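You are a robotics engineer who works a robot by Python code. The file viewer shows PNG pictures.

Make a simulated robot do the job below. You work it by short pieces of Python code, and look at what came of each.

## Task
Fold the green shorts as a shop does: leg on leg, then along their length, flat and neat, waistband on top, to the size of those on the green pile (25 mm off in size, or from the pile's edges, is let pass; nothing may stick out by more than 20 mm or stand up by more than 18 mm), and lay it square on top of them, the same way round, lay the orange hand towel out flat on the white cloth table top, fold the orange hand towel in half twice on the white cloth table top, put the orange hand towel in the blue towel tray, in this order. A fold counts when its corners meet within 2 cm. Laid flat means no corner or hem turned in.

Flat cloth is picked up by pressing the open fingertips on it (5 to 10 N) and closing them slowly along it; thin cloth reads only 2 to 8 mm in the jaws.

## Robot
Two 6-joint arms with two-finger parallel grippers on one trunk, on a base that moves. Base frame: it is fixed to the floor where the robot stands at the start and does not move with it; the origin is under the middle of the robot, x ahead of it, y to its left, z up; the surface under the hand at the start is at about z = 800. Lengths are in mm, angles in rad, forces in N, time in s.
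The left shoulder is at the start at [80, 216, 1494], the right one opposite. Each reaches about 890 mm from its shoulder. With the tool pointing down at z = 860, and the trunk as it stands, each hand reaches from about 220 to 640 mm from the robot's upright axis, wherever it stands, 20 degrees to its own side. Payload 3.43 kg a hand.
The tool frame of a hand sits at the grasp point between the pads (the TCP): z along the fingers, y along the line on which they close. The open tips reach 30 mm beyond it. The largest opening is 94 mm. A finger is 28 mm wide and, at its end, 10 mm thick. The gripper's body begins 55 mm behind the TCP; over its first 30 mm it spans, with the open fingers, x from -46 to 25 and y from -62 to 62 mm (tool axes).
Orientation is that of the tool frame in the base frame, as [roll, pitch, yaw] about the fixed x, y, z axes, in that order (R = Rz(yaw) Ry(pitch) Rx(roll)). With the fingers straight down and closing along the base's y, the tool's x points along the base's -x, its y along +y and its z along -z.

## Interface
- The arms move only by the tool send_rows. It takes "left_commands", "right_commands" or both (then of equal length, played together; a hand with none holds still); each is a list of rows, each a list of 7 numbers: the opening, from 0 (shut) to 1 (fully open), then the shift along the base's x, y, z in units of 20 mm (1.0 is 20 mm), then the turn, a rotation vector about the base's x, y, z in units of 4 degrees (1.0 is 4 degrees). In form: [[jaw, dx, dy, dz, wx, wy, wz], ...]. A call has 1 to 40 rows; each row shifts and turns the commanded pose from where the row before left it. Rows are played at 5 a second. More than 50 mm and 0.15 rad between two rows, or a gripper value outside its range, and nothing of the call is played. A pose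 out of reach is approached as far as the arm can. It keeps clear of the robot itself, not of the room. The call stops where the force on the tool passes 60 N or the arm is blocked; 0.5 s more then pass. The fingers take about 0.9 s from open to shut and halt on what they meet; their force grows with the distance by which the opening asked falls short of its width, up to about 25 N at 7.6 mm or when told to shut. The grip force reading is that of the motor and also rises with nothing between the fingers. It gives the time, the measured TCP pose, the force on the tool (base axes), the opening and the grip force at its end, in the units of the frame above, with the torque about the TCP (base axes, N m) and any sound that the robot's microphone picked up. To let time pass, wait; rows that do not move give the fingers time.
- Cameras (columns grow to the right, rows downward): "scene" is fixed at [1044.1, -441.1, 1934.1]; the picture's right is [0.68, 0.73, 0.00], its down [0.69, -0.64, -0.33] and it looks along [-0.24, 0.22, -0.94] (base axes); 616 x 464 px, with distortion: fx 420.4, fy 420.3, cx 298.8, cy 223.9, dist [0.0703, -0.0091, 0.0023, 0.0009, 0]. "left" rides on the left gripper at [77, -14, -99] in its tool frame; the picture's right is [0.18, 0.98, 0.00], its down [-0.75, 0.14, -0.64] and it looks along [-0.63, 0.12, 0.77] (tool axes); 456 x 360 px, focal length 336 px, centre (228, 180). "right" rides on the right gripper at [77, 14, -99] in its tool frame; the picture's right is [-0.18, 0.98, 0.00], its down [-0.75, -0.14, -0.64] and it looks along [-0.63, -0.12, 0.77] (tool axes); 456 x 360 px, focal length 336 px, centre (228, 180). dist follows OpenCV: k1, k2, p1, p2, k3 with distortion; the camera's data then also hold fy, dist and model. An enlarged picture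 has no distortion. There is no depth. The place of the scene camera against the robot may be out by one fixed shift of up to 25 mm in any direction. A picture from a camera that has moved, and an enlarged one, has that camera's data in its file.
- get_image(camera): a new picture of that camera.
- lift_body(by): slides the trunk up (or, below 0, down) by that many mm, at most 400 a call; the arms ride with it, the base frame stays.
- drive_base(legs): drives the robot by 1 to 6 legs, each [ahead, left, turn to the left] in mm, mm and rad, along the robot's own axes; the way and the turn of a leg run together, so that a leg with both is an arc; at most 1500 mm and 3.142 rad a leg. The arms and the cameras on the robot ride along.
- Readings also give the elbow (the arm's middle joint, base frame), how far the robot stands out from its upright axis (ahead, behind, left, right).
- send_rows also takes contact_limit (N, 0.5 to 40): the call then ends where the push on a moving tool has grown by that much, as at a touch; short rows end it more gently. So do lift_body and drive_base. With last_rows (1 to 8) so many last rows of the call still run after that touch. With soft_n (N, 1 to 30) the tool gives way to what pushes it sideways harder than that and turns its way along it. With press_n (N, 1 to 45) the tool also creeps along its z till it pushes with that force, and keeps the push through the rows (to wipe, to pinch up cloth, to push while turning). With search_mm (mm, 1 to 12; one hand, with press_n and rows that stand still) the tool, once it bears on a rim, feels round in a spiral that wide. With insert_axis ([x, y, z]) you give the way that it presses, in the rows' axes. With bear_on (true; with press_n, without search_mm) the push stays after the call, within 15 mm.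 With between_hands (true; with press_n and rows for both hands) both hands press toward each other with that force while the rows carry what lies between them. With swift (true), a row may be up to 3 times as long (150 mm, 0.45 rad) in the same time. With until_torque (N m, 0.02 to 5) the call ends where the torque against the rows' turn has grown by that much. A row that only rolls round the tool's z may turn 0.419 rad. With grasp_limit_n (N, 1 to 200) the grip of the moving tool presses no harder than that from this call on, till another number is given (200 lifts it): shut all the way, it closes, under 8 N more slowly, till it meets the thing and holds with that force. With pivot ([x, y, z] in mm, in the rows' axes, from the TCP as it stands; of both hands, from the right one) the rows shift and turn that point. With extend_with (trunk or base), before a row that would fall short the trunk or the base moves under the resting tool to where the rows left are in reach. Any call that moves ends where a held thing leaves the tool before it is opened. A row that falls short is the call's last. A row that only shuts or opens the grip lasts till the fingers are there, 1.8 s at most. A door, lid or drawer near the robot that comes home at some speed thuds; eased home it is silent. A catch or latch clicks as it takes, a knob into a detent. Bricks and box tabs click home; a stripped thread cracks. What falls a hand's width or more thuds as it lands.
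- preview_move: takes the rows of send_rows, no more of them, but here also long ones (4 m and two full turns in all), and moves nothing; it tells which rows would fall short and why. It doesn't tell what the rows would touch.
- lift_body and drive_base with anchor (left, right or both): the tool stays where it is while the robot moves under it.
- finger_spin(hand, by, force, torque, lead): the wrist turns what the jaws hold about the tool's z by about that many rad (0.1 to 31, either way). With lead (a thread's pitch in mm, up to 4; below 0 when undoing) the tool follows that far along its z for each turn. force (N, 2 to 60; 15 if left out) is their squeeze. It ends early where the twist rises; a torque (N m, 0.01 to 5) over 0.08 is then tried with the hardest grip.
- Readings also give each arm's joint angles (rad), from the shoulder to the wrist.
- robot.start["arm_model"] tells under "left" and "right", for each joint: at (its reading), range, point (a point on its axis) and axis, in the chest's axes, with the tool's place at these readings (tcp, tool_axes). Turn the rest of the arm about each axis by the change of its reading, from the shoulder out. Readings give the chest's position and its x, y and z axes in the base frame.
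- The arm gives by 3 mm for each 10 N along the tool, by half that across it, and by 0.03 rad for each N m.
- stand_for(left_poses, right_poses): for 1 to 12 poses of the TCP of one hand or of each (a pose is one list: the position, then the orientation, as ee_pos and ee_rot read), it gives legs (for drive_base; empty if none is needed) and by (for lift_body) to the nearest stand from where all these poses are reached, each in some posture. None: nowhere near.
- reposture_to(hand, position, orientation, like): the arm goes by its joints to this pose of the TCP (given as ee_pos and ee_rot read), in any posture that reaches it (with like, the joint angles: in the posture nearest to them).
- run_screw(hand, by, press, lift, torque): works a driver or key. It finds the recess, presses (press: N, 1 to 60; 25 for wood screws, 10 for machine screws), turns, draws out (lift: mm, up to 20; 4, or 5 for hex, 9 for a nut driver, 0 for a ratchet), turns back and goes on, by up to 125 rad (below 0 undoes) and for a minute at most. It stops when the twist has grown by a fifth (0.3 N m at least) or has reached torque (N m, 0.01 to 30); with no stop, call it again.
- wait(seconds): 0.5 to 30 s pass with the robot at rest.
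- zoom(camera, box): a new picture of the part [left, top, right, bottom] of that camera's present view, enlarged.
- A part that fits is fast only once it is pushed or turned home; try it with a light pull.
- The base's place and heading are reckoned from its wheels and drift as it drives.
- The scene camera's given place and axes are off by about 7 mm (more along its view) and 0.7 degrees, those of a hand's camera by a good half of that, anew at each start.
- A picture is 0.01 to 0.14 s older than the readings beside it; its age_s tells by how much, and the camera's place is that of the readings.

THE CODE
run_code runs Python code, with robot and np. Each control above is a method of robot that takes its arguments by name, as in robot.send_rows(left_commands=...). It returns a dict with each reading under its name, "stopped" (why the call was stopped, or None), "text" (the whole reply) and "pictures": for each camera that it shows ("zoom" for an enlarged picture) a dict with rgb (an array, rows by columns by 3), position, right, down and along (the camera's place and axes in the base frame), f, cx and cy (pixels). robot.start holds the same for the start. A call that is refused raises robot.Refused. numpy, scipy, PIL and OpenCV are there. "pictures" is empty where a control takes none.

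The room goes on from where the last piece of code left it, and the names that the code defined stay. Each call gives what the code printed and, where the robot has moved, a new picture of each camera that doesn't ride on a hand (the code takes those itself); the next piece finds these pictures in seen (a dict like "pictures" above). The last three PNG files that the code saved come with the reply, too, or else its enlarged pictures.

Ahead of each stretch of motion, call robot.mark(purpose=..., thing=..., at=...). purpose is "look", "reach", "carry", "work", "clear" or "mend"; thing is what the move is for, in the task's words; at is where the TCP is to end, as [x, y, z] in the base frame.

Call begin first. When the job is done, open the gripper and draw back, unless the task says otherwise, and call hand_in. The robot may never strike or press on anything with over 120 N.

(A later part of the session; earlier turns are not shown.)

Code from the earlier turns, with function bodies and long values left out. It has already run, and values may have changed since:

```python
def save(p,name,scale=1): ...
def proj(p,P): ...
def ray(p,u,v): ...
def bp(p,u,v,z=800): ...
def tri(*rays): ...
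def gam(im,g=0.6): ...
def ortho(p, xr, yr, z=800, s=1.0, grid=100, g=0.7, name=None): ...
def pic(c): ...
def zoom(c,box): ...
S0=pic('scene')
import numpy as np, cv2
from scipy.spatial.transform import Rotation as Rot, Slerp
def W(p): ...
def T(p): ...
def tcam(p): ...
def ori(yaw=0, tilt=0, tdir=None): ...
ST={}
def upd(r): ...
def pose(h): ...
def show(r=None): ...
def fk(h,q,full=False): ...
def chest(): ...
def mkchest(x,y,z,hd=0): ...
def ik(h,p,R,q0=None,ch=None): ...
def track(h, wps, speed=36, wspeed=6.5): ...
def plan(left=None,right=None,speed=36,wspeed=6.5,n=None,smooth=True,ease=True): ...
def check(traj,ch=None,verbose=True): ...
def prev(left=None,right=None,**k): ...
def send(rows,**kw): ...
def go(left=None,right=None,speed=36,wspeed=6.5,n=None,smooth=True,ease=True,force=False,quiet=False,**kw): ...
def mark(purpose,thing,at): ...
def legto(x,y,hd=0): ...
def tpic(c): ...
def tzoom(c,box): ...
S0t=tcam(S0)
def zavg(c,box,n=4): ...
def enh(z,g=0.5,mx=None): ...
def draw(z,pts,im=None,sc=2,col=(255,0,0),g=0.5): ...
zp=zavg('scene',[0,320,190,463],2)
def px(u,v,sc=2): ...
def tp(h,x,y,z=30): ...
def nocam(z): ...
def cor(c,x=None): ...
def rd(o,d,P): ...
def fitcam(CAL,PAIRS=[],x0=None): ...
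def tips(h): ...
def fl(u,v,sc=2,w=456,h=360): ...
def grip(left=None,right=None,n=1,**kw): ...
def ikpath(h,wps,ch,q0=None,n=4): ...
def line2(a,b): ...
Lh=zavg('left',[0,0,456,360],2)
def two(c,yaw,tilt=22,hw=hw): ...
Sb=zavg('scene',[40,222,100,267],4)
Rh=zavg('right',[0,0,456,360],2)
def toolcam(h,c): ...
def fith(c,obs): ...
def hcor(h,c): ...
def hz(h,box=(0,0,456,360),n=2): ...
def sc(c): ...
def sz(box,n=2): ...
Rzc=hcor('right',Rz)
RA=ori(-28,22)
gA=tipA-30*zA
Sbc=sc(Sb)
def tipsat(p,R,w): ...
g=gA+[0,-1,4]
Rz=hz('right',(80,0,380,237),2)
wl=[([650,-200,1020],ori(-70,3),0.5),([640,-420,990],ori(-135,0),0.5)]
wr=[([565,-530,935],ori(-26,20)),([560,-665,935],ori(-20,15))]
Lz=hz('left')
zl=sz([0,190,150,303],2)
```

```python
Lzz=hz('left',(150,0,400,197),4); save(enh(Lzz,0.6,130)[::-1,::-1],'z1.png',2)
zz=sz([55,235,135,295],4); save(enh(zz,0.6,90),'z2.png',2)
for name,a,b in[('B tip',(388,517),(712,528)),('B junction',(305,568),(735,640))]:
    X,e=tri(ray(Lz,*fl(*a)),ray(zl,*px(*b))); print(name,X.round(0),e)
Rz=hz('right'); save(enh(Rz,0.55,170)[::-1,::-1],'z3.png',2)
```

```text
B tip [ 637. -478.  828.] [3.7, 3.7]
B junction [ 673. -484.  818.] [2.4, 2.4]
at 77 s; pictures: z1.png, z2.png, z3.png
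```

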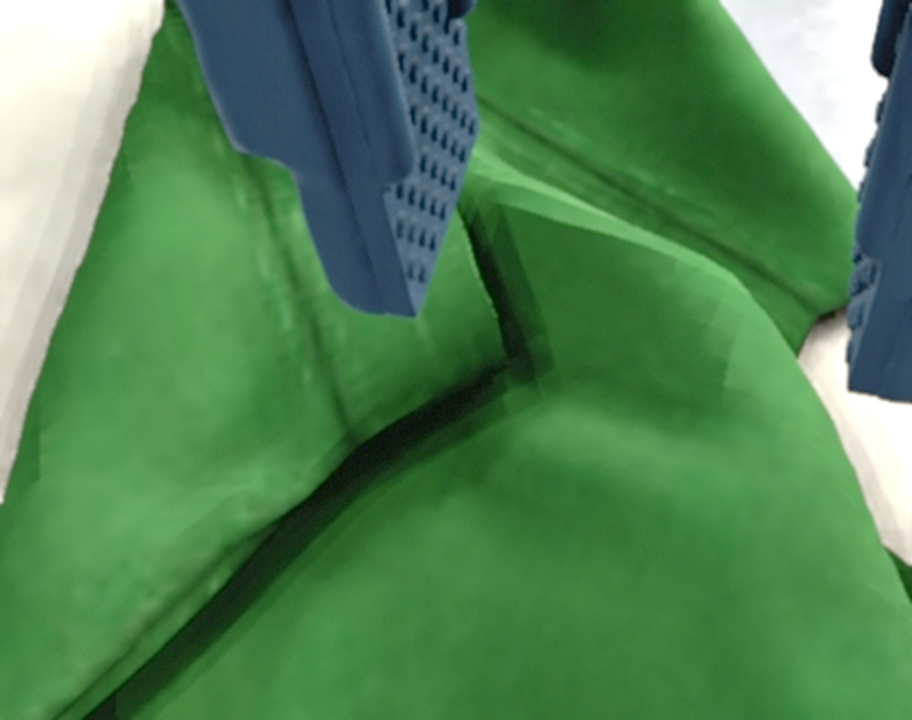

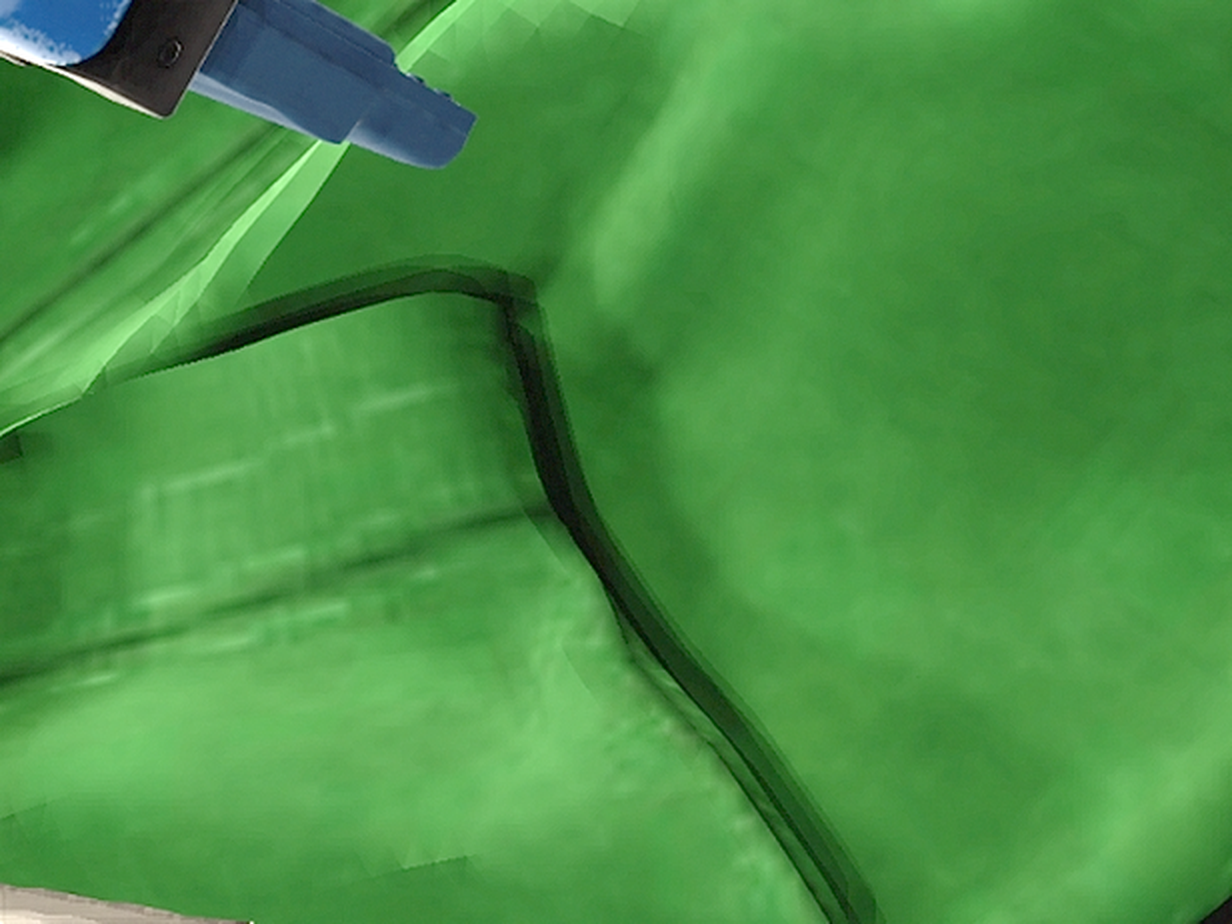

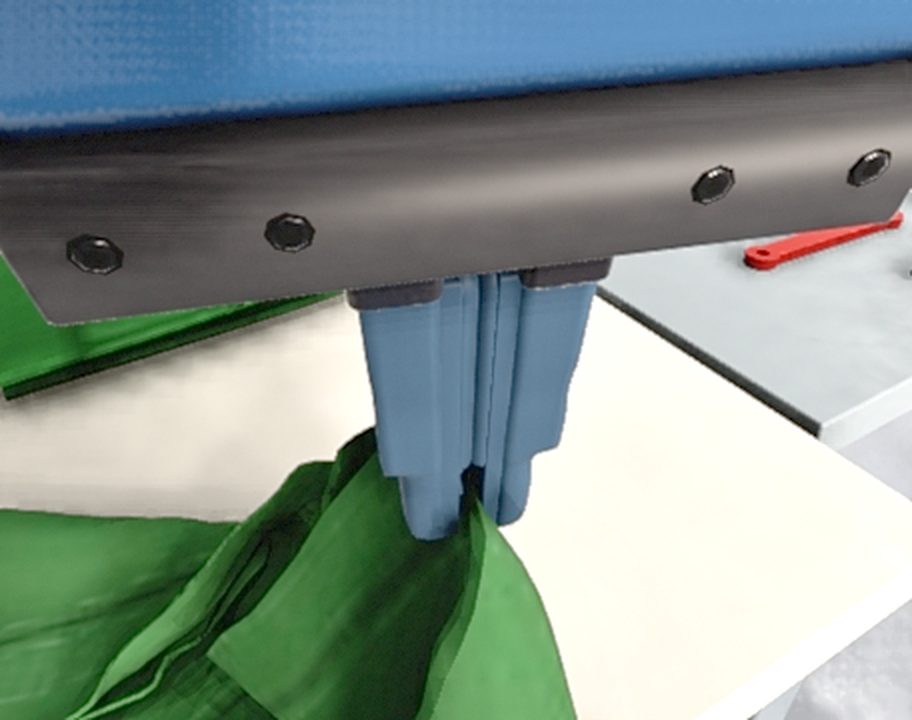

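```python
RB=ori(-178,12,-90); zB=RB[:,2]
tipB=np.array([656,-497,816.]); gB=tipB-30*zB
mark('reach','green shorts',gB)
wl=[(gB-38*zB,RB,0.55)]
prev(wl,speed=28)
go(wl,speed=28)
Lz2=hz('left',(80,0,380,237),3); save(draw(Lz2,tipsat(gB,RB,52))[::-1,::-1],'z1.png')
zl=sz([30,215,150,305],2); save(draw(zl,tips('left'),im=draw(zl,tipsat(gB,RB,52)),col=(255,255,0)),'z2.png')
```

```text
left n 9 maxerr 0.0 at 4 qend [-0.65  0.68  0.    0.51  0.19 -1.07 -2.53] maxdq 0.14
9 rows; every row is in reach
left [ 656.7 -483.2  882.3] z [-0.   -0.21 -0.98] yaw -178.2 w 50.9 gf 0.0 F [ 0.2  0.3 -0.6] q [-0.653, 0.684, 0.0, 0.503, 0.194, -1.065, -2.539]
right [ 560.  -661.9  932.6] z [ 0.24 -0.1  -0.97] yaw -20.2 w 3.7 gf 25.1 F [-0.5 -0.4 -0.8] q [0.333, -0.161, 0.0, 1.854, -0.012, -1.429, 0.017]
base [ 150. -328.] -0.5 chest z 1493.5 t 79.7
at 80 s; pictures: scene, z1.png, z2.png
```

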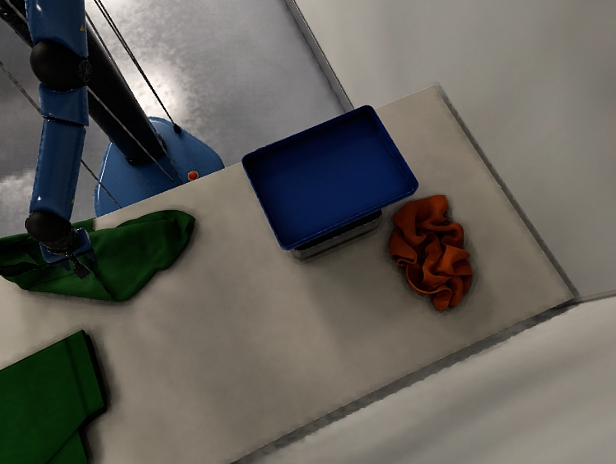

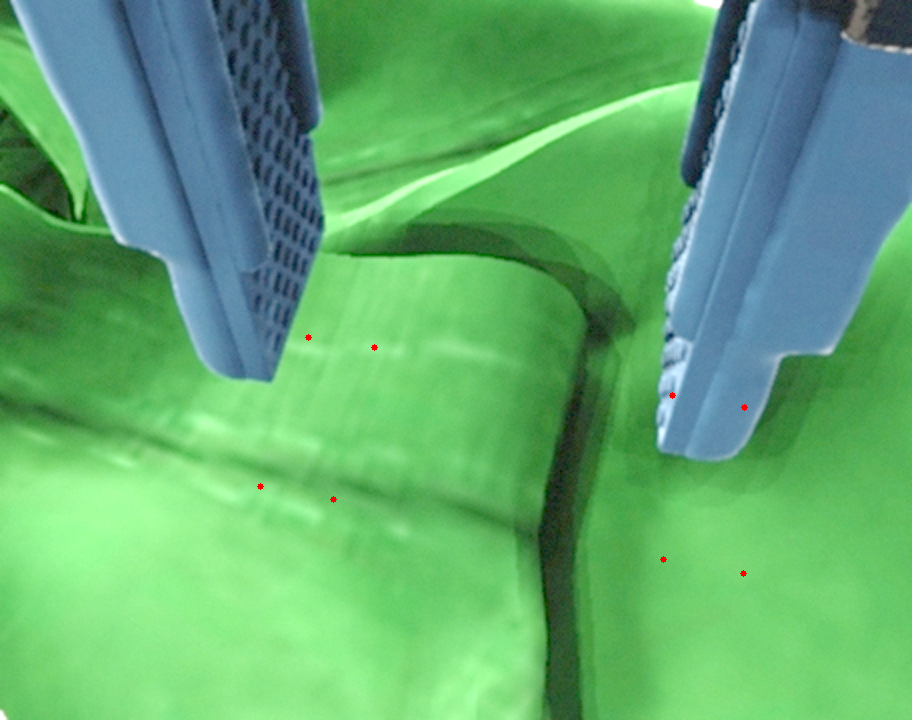

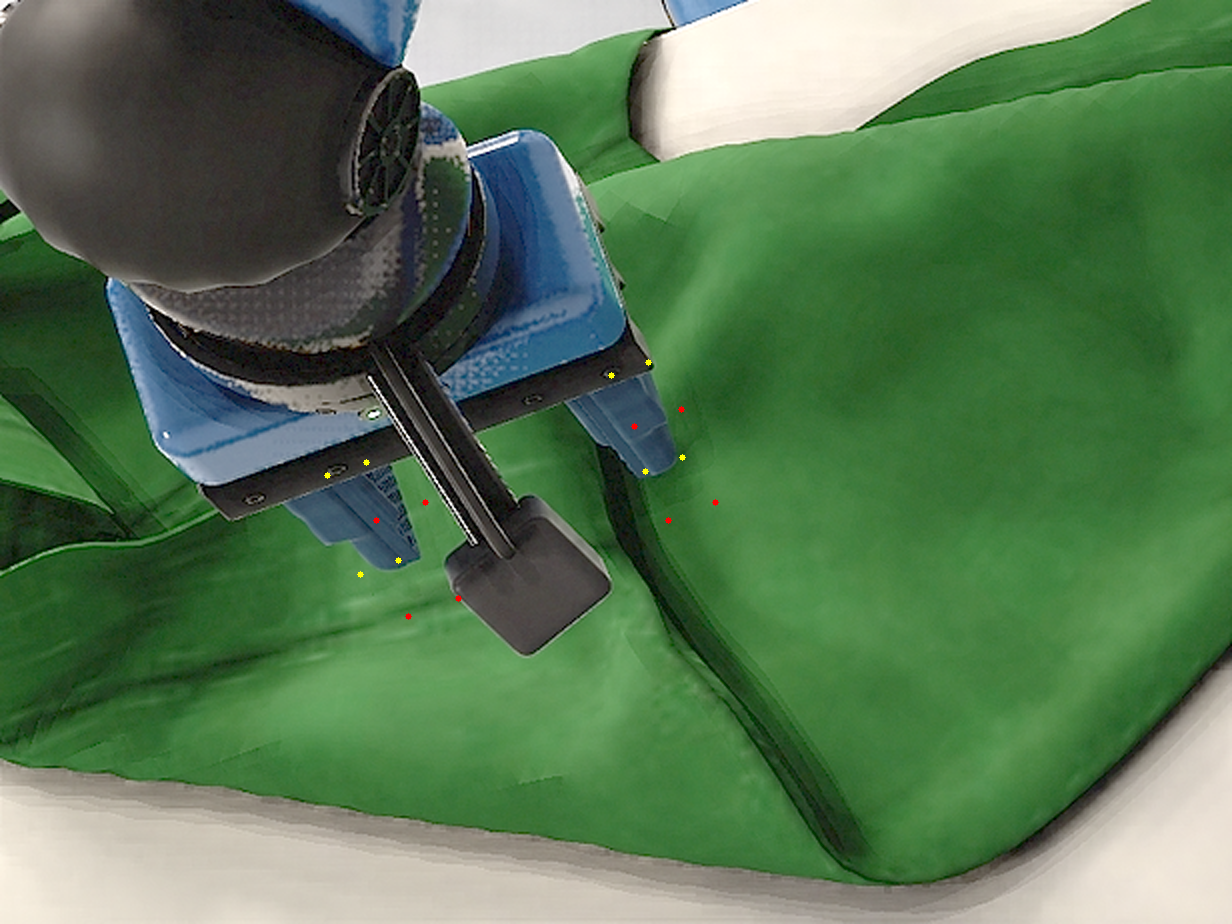

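```python
print(tri(ray(Lz,*fl(305,568)),ray(Lz2,*fl(538,535))),tri(ray(Lz,*fl(388,517)),ray(Lz2,*fl(587,322))))
tipB=np.array([654,-503,816.]); gB=tipB-30*zB
prev([(gB,RB)],speed=14)
```

```text
(array([ 671.58740617, -488.1043389 ,  817.2508619 ]), [1.4, 1.4]) (array([ 633.38850814, -486.42504112,  819.25208952]), [0.3, 0.3])
left n 5 maxerr 17.3 at 5 qend [-0.68  0.77  0.    0.22  0.21 -0.82 -2.55] maxdq 0.2
5 rows; left hand would fall short: row 3, 4, 5 (row 3: the arm is stretched; short by 13.0 mm and 0.0 rad; the last pose is in reach with the trunk moved by -150.0 mm; with extend_with the robot looks for a place from which the rows are in reach)
at 80 s; pictures: scene
```

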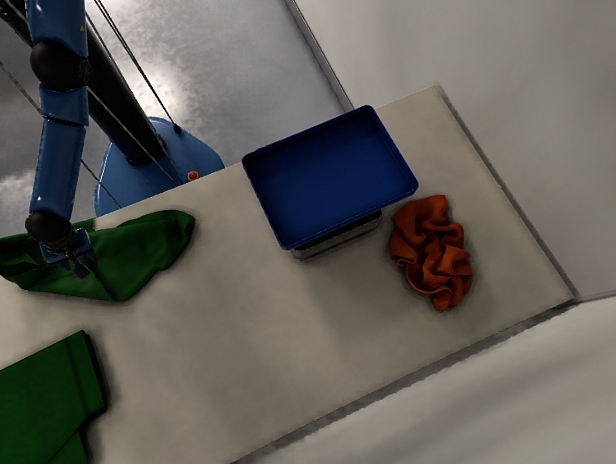

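```python
tipB=np.array([653,-505,813.5]); gB=tipB-30*zB
mark('reach','green shorts',gB)
r=upd(robot.lift_body(by=-80,anchor='both')); show(r)
go([(gB,RB)],speed=14)
Lz3=hz('left',(80,0,380,237),2); 
grip(left=0,n=3)
Lz4=hz('left',(80,0,380,237),2); save(np.hstack([enh(Lz3,.6)[::-1,::-1],enh(Lz4,.6)[::-1,::-1]]),'z1.png',1.5)
zl=sz([30,215,150,305],2); save(draw(zl,[]),'z2.png')
```

```text
left [ 656.6 -483.   882.4] z [-0.   -0.21 -0.98] yaw -178.1 w 50.9 gf 0.0 F [0.  0.  0.7] q [-0.653, 0.552, 0.0, 1.005, 0.171, -1.428, -2.468]
right [ 558.8 -662.6  934.7] z [ 0.24 -0.1  -0.97] yaw -20.2 w 3.7 gf 25.2 F [-0.7 -0.1 -0.2] q [0.335, -0.131, 0.0, 2.08, -0.01, -1.686, 0.012]
base [ 150. -328.] -0.5 chest z 1412.0 t 81.5
left [ 652.3 -497.9  842.5] z [-0.   -0.21 -0.98] yaw -178.1 w 50.9 gf 0.0 F [-0.3  0.6  1. ] q [-0.675, 0.614, 0.0, 0.77, 0.175, -1.255, -2.475]
right [ 559.6 -661.6  933. ] z [ 0.24 -0.1  -0.97] yaw -20.2 w 3.7 gf 25.0 F [ 0.   1.2 -0.6] q [0.335, -0.131, 0.0, 2.08, -0.01, -1.684, 0.012]
base [ 150. -328.] -0.5 chest z 1412.0 t 82.8
left [ 652.5 -498.3  842.8] z [ 0.   -0.2  -0.98] yaw -178.1 w 3.2 gf 25.4 F [ 0.2 -0.7  1.1] q [-0.679, 0.62, 0.0, 0.763, 0.166, -1.255, -2.47]
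right [ 559.7 -661.4  932.6] z [ 0.24 -0.1  -0.97] yaw -20.2 w 3.7 gf 25.1 F [ 0.  -0.1 -0.2] q [0.335, -0.131, 0.0, 2.079, -0.01, -1.682, 0.012]
base [ 150. -328.] -0.5 chest z 1412.0 t 90.1
at 90 s; pictures: scene, z1.png, z2.png
```

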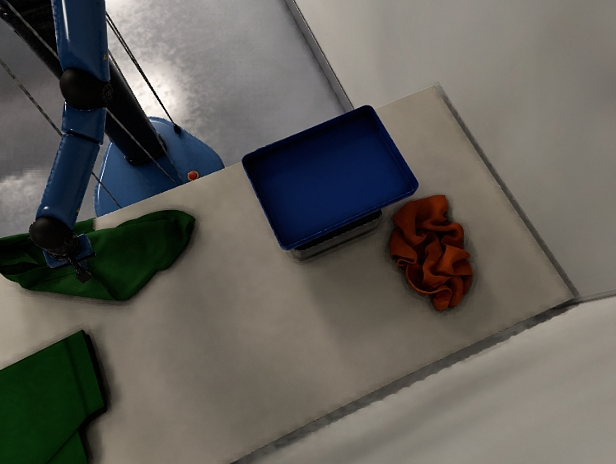

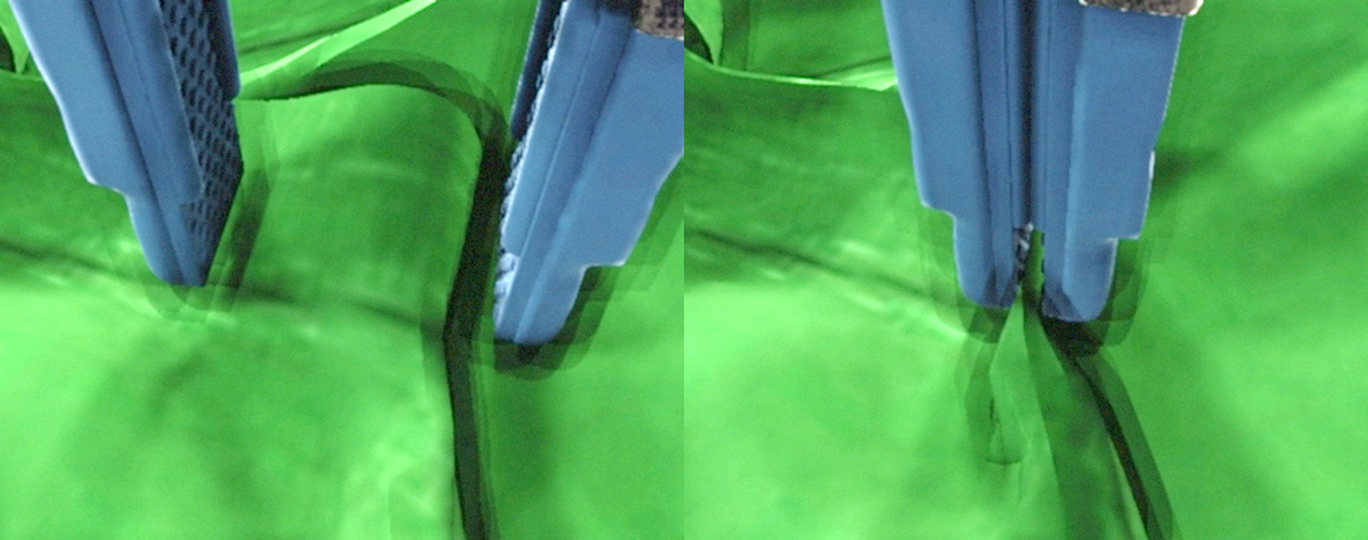

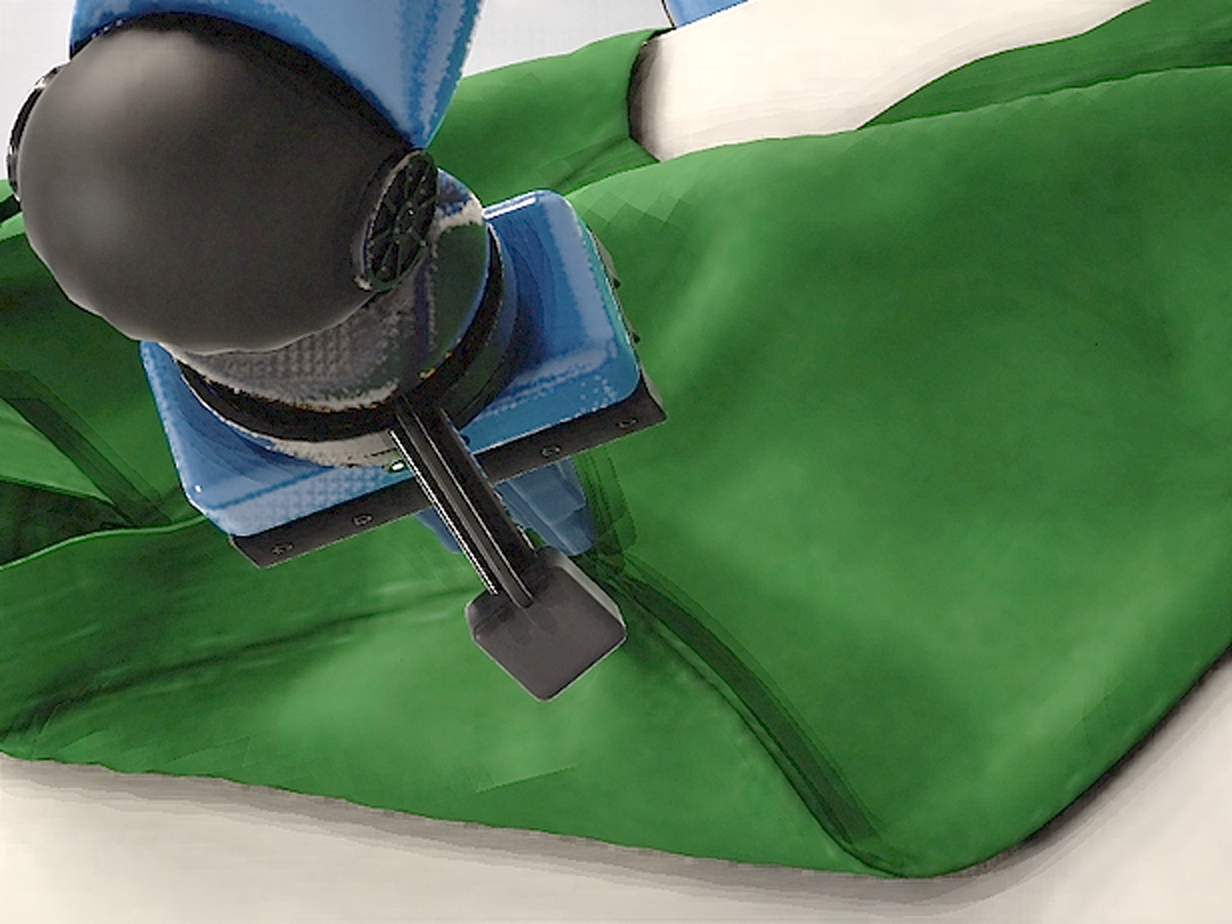

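```python
mark('work','green shorts',[660,-400,960])
wl=[([655,-490,900],ori(-165,10,-90)),([660,-400,965],ori(-100,12,-40))]
wr=[([565,-660,945],ori(-15,17)),([585,-650,970],ori(-5,22))]
prev(wl,wr,speed=25)
go(wl,wr,speed=25)
Lz=hz('left'); save(enh(Lz,0.55,170)[::-1,::-1],'z1.png',2)
zl=sz([0,160,230,333],2); save(enh(zl,.55,120),'z2.png',2)
```

```text
left n 14 maxerr 0.0 at 14 qend [-0.58  0.37  0.    1.57  0.03 -1.73 -1.16] maxdq 0.11
right n 14 maxerr 0.0 at 0 qend [ 0.34 -0.11  0.    2.15  0.09 -1.67 -0.23] maxdq 0.04
14 rows; every row is in reach
left [ 661.6 -401.9  966.2] z [ 0.16 -0.14 -0.98] yaw -98.9 w 3.1 gf 24.5 F [-0.2 -0.4 -1. ] q [-0.578, 0.372, 0.0, 1.557, 0.024, -1.717, -1.15]
right [ 585.3 -651.5  970.4] z [ 0.37 -0.03 -0.93] yaw -4.8 w 3.7 gf 25.2 F [ 0.3  1.4 -0.4] q [0.349, -0.106, 0.0, 2.149, 0.105, -1.67, -0.237]
base [ 150. -328.] -0.5 chest z 1412.0 t 93.3
at 94 s; pictures: scene, z1.png, z2.png
```

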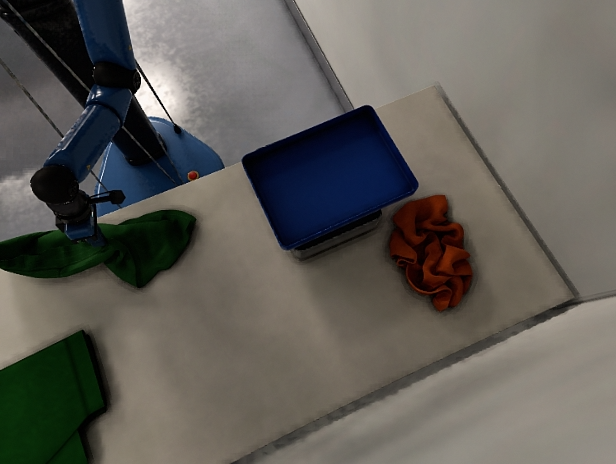

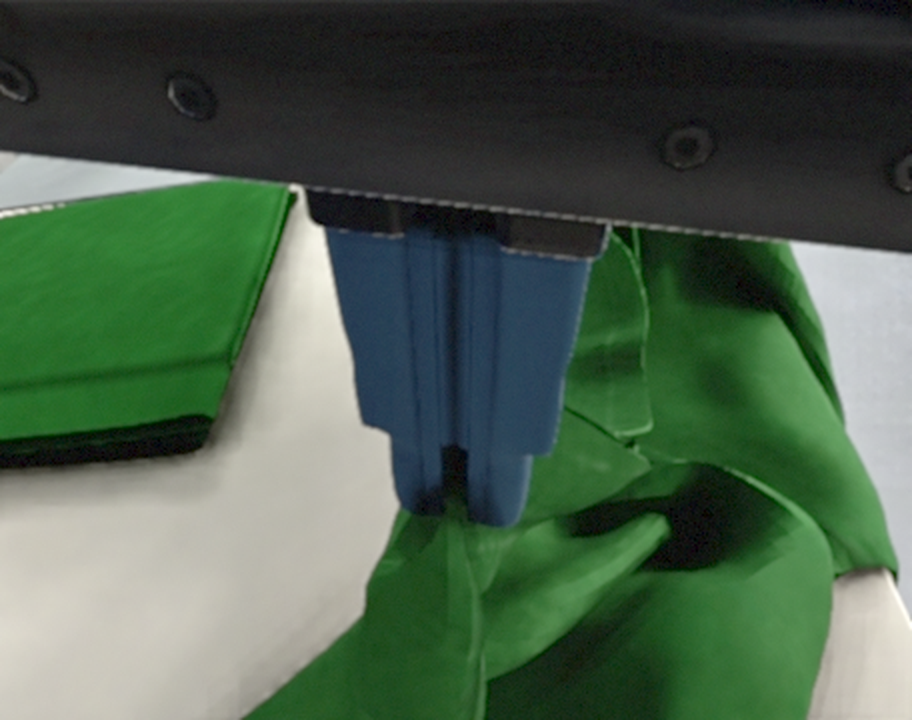

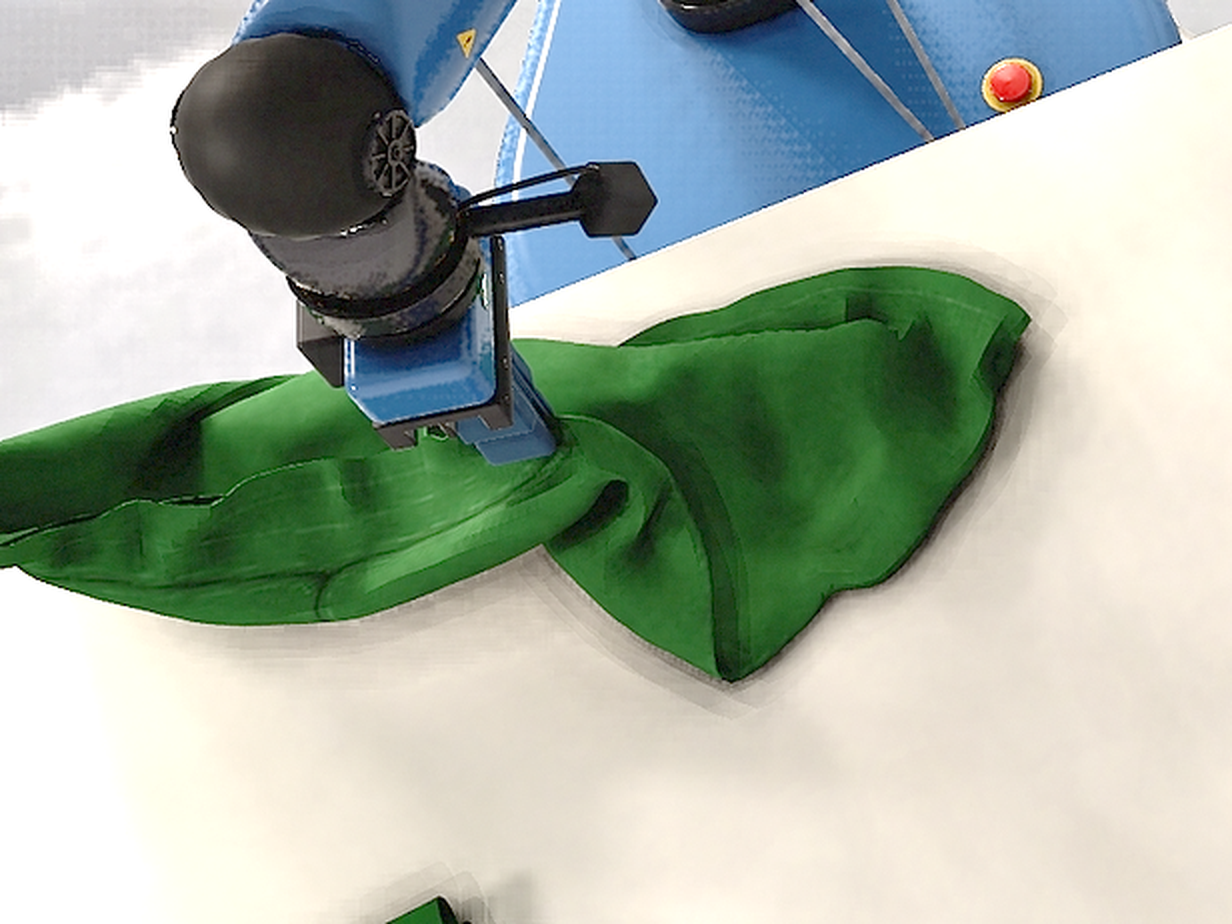

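```python
print([bp(sc(zp),*px(*uv),z).round(0) for uv,z in[((520,72),830),((668,560),830),((577,916),820),((510,708),820)]])
mark('work','green shorts',[600,-150,1340])
wl=[([630,-260,1120],ori(-40,35,-20)),([600,-150,1345],ori(0,68))]
wr=[([595,-570,1120],ori(0,42)),([600,-490,1345],ori(0,68))]
prev(wl,wr,speed=30)
go(wl,wr,speed=30)
zl=sz([0,0,330,248],2); save(enh(zl,.55,120),'z2.png',2)
Lh=hz('left'); Rh=hz('right')
save(np.hstack([enh(Lh,0.5)[::-1,::-1],enh(Rh,0.5)[::-1,::-1]]),'z1.png',1.5)
```

```text
[array([ 821., -538.,  830.]), array([1012., -536.,  830.]), array([1109., -602.,  820.]), array([1035., -605.,  820.])]
left n 20 maxerr 73.7 at 20 qend [-0.35  0.54  0.    2.57 -0.52 -2.01 -0.05] maxdq 0.12
right n 20 maxerr 67.9 at 19 qend [-0.43  0.54  0.    2.57 -0.6  -2.01 -0.05] maxdq 0.13
20 rows; left hand would fall short: row 14, 15, 16, 17, 18, 19, 20 (row 14: joint 3 at its end (1 is at the shoulder); short by 17.0 mm and 0.052 rad; no clear posture reaches the last pose from here; it does with the base -71.0 mm ahead and 71.0 to the left; with extend_with the robot looks for a place from which the rows are in reach)
right hand would fall short: row 11, 12, 13, 14, 15, 16, 17, 18, 19, 20 (row 11: joint 3 at its end (1 is at the shoulder); short by 9.0 mm and 0.017 rad; no clear posture reaches the last pose from here; it does with the base -100.0 mm ahead and 0.0 to the left; with 
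left n 20 maxerr 73.7 at 20 qend [-0.35  0.54  0.    2.57 -0.52 -2.01 -0.05] maxdq 0.12
right n 20 maxerr 67.9 at 19 qend [-0.43  0.54  0.    2.57 -0.6  -2.01 -0.05] maxdq 0.13
Traceback (most recent call last):
  File "code42", line 7, in <module>
    go(wl,wr,speed=30)
    ~~^^^^^^^^^^^^^^^^
RuntimeError: not reachable; nothing moved
at 94 s; pictures: scene
```

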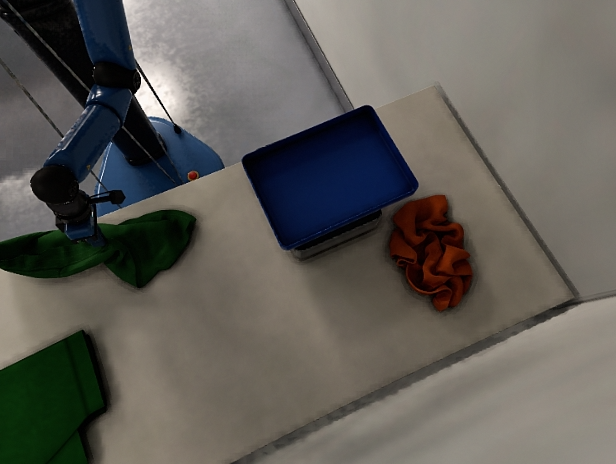

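```python
def feas(h,p,R,ch,q0=None):
    best=(1e9,None)
    for s in ([q0] if q0 is not None else [])+[[0,0.3,0,1.6,0,-1.5,0],[0.5,0.2,0,2.2,0.8,-1.6,-0.5]]:
        q,e=ik(h,p,R,s,ch)
        if e<best[0]: best=(e,q)
        if e<0.5: break
    return best
ch=mkchest(0,0,1505)
for z in(1340,1250,1150,1050):
    row=[]
    for yaw,tilt in[(0,30),(0,50),(0,70),(0,85),(-30,60),(-30,80),(-55,75)]:
        for x in range(250,700,20):
            e,q=feas('left',[x,180,z],ori(yaw,tilt),ch)
            if e<0.5 and abs(q[5])<1.95 and q[3]<2.5: row.append((yaw,tilt,x)); break
    print(z,row)
for cz in(1505,1400,1300,1200):
    ch=mkchest(0,0,cz); row=[]
    for tilt in(0,20,35,50):
        xs=[x for x in range(200,950,20) if (lambda e,q:e<0.5 and q[3]>0.5 and abs(q[5])<1.97)(*feas('left',[x,190,835],ori(0,tilt),ch))]
        row.append((tilt,xs[0],xs[-1]) if xs else None)
    print(cz,row)
```

```text
1340 [(0, 50, 550), (0, 70, 550), (0, 85, 530), (-30, 60, 510), (-30, 80, 510), (-55, 75, 430)]
1250 [(0, 30, 610), (0, 50, 510), (0, 70, 490), (0, 85, 450), (-30, 60, 490), (-30, 80, 430), (-55, 75, 370)]
1150 [(0, 30, 410), (0, 50, 430), (0, 70, 310), (0, 85, 290), (-30, 60, 370), (-30, 80, 270), (-55, 75, 290)]
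1050 [(0, 30, 250), (0, 50, 250), (0, 70, 250), (0, 85, 250), (-30, 60, 250), (-30, 80, 270), (-55, 75, 270)]
1505 [(0, 200, 560), (20, 200, 620), (35, 200, 640), (50, 200, 640)]
1400 [(0, 200, 640), (20, 200, 700), (35, 200, 740), (50, 200, 740)]
1300 [(0, 200, 700), (20, 200, 760), (35, 200, 800), (50, 220, 820)]
1200 [(0, 660, 720), (20, 460, 800), (35, 380, 840), (50, 380, 860)]
at 94 s; pictures: none, as the robot has not moved
```

```python
mark('work','green shorts',[690,-150,1340])
r=upd(robot.lift_body(by=90))
wl=[([670,-270,1190],ori(-45,42,-25)),([690,-155,1340],ori(-20,70))]
wr=[([640,-570,1190],ori(8,48)),([690,-495,1340],ori(20,70))]
prev(wl,wr,speed=30)
go(wl,wr,speed=30)
zl=sz([0,30,330,278],2); save(enh(zl,.55,120),'z2.png',2)
Lh=hz('left'); Rh=hz('right')
save(np.hstack([enh(Lh,0.5)[::-1,::-1],enh(Rh,0.5)[::-1,::-1]]),'z1.png',1.5)
```

```text
left n 18 maxerr 0.0 at 10 qend [ 0.08  0.16  0.    2.48  0.4  -1.46 -0.2 ] maxdq 0.08
right n 18 maxerr 0.0 at 15 qend [ 0.06  0.16  0.    2.48  0.39 -1.46 -0.2 ] maxdq 0.04
18 rows; every row is in reach
left [ 690.6 -154.9 1342.8] z [ 0.88 -0.32 -0.34] yaw -19.8 w 3.1 gf 24.7 F [-0.3 -0.3 -1.5] q [0.082, 0.171, 0.0, 2.48, 0.403, -1.468, -0.202]
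right [ 690.1 -492.1 1342.8] z [ 0.88  0.32 -0.34] yaw 20.1 w 3.7 gf 24.8 F [-0.1  0.8 -1.7] q [0.052, 0.171, 0.0, 2.478, 0.382, -1.464, -0.19]
base [ 150. -328.] -0.5 chest z 1500.9 t 100.9
at 102 s; pictures: scene, z2.png, z1.png
```

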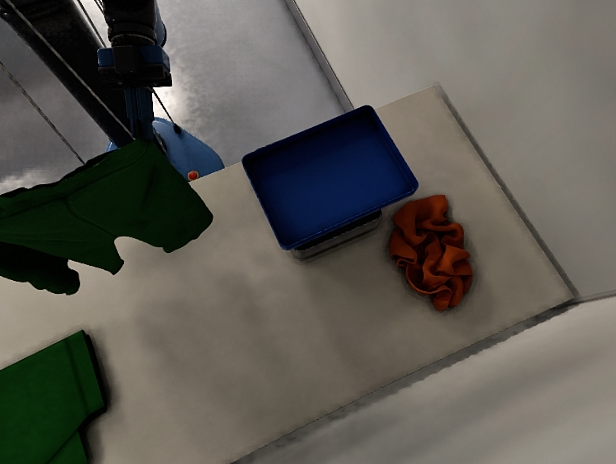

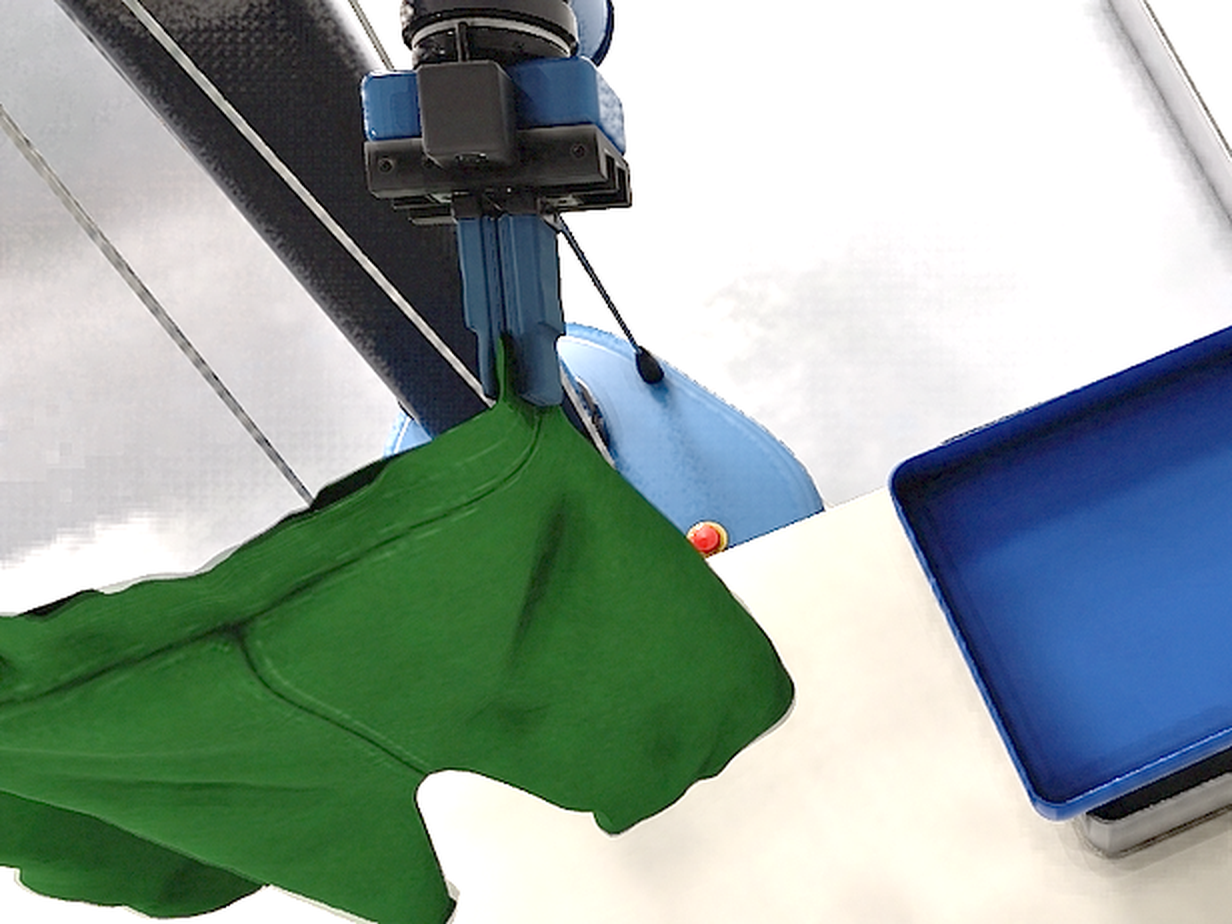

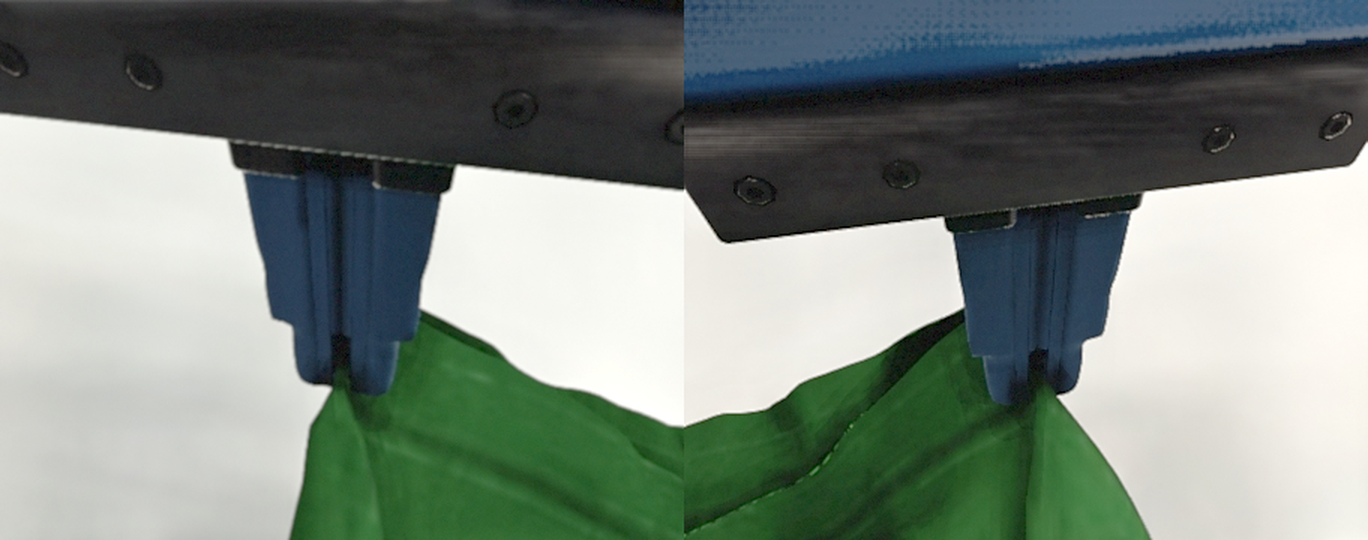

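```python
save(gam(cv2.resize(S0['rgb'][0:200,100:340],None,fx=5,fy=5,interpolation=cv2.INTER_CUBIC),0.6),'z1.png')
a=sz([0,0,260,196],2); save(enh(a,.5),'z2.png',2); Snow=a
print(ST['stands out'])
```

```text
[577.0, 364.0, 370.0, 343.0]
at 104 s; pictures: z1.png, z2.png
```

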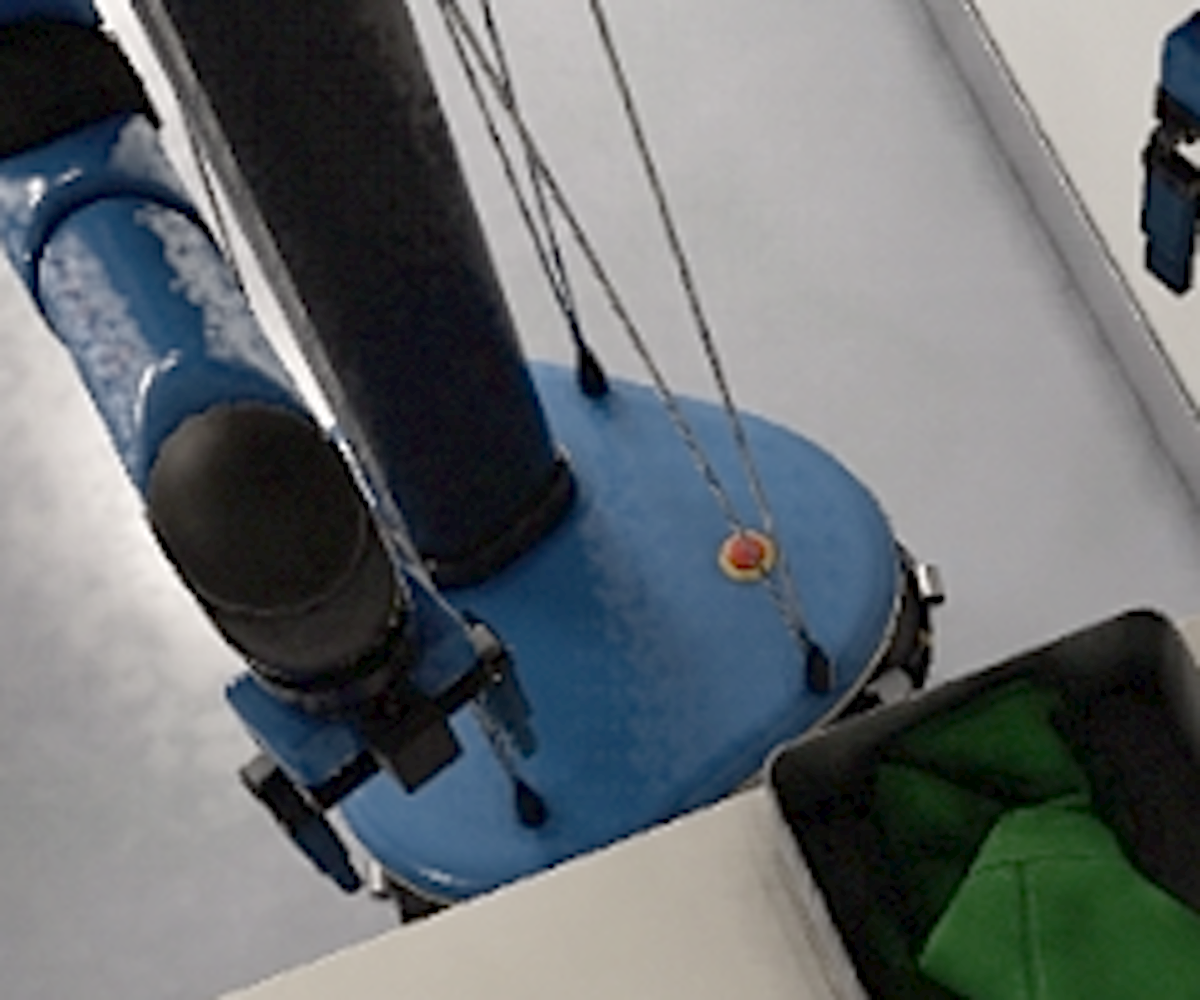

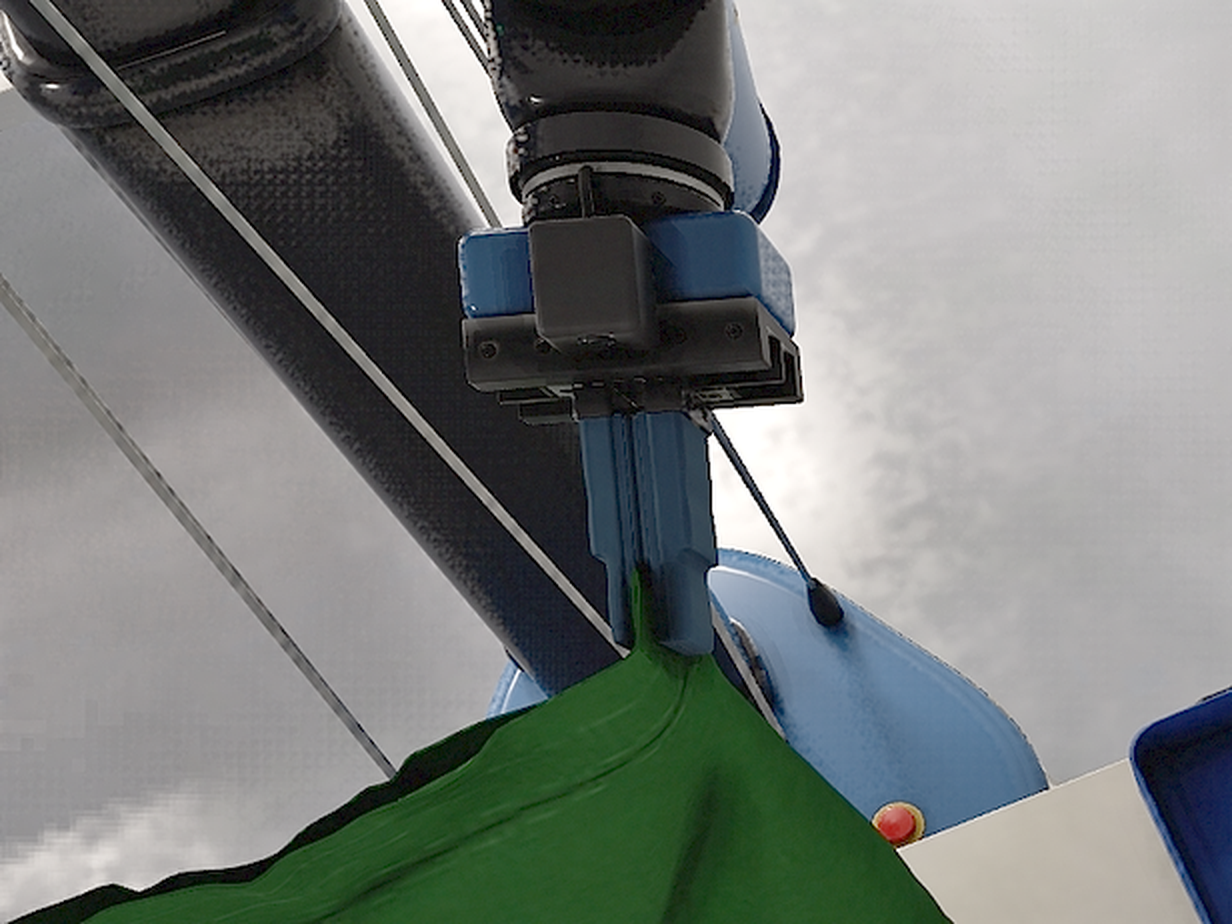

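```python
def torobot(c,x,y,hd):
    R=Rot.from_euler('z',-hd,degrees=True).as_matrix(); q=dict(c); q['position']=R@(c['position']-[x,y,0])
    for k in('right','down','along'): q[k]=R@c[k]
    return q
A=torobot(cor(S0t),-2,-2,18.8); B=torobot(Snow,150,-328,-0.5)
def s0(u,v): return ((u+.5)/5-.5+100,(v+.5)/5-.5)
print(tri(ray(A,*s0(747,553)),ray(B,*px(898,824))),tri(ray(A,*s0(595,385)),ray(B,*px(828,612))))
zb0=tri(ray(A,*s0(595,385)),ray(B,*px(828,612)))[0][2]
FL=bp(A,*s0(820,680),zb0); FR=bp(A,*s0(533,815),zb0); print(FL,FR)
# a cable of the front-left foot in A, mirrored to the front-right one in B
def plane(c,a,b):
    o,d=ray(c,*a); _,e=ray(c,*b); n=np.cross(d,e); return n/np.linalg.norm(n),o
for nm,a,b in[('outer',((820,680),(597,0)),((0,280),(395,775))),('crossing',((820,680),(450,10)),((65,0),(630,660)))]:
    n1,o1=plane(A,s0(*a[0]),s0(*a[1])); n2,o2=plane(B,px(*b[0]),px(*b[1])); n2=n2*[1,-1,1]; o2=o2*[1,-1,1]
    print(nm,[np.linalg.solve(np.array([n1,n2,[0,0,1]]),[n1@o1,n2@o2,z]).round(0) for z in(zb0,800,1200)])
```

```text
(array([ 85.62526167, 152.71985988, 282.79929502]), [2.4, 2.4]) (array([-139.9120644 ,  167.06094708,  291.68193399]), [2.7, 2.7])
[234.78318714 109.80044014 291.68193399] [ 163.04623617 -156.99471782  291.68193399]
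outer [array([147., 153., 292.]), array([129., 114., 800.]), array([ 115.,   83., 1200.])]
crossing [array([-21281.,   6476.,    292.]), array([-8859.,  2703.,   800.]), array([ 917., -267., 1200.])]
at 104 s; pictures: none, as the robot has not moved
```

```python
mark('work','green shorts',[490,-130,1200])
r=upd(robot.drive_base(legs=[legto(-35,-322,0)])); show(r)
wl=[([480,-135,1290],ori(-20,68)),([470,-132,1190],ori(-15,60))]
wr=[([480,-505,1290],ori(20,68)),([470,-508,1190],ori(15,60))]
prev(wl,wr,speed=25)
go(wl,wr,speed=25)
zl=sz([0,30,330,278],2); save(enh(zl,.55,120),'z2.png',2)
```

```text
left [ 499.2 -149.4 1343.8] z [ 0.89 -0.32 -0.34] yaw -19.8 w 3.1 gf 24.6 F [-0.3 -1.6 -1. ] q [0.082, 0.171, 0.0, 2.48, 0.403, -1.468, -0.204]
right [ 500.1 -485.8 1343. ] z [ 0.88  0.32 -0.34] yaw 20.2 w 3.7 gf 25.2 F [-0.2  0.  -1.5] q [0.054, 0.171, 0.0, 2.478, 0.382, -1.463, -0.19]
base [ -42. -326.] 0.0 chest z 1500.2 t 106.5
left n 8 maxerr 0.0 at 3 qend [ 0.08 -0.15  0.    2.34  0.32 -1.19 -0.3 ] maxdq 0.06
right n 8 maxerr 0.0 at 3 qend [ 0.06 -0.15  0.    2.35  0.3  -1.19 -0.28] maxdq 0.06
8 rows; every row is in reach
left [ 471.3 -134.6 1188.1] z [ 0.83 -0.24 -0.5 ] yaw -16.1 w 3.7 gf 24.9 F [ -0.1 -15.3  -0.6] q [0.084, -0.15, 0.0, 2.337, 0.346, -1.19, -0.316]
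right [ 469.2 -504.2 1189. ] z [ 0.83  0.25 -0.5 ] yaw 16.5 w 3.8 gf 25.0 F [-0.6 15.2 -1.7] q [0.068, -0.155, 0.0, 2.349, 0.332, -1.197, -0.302]
base [ -42. -327.] 0.0 chest z 1500.5 t 109.2
at 109 s; pictures: scene, z2.png
```

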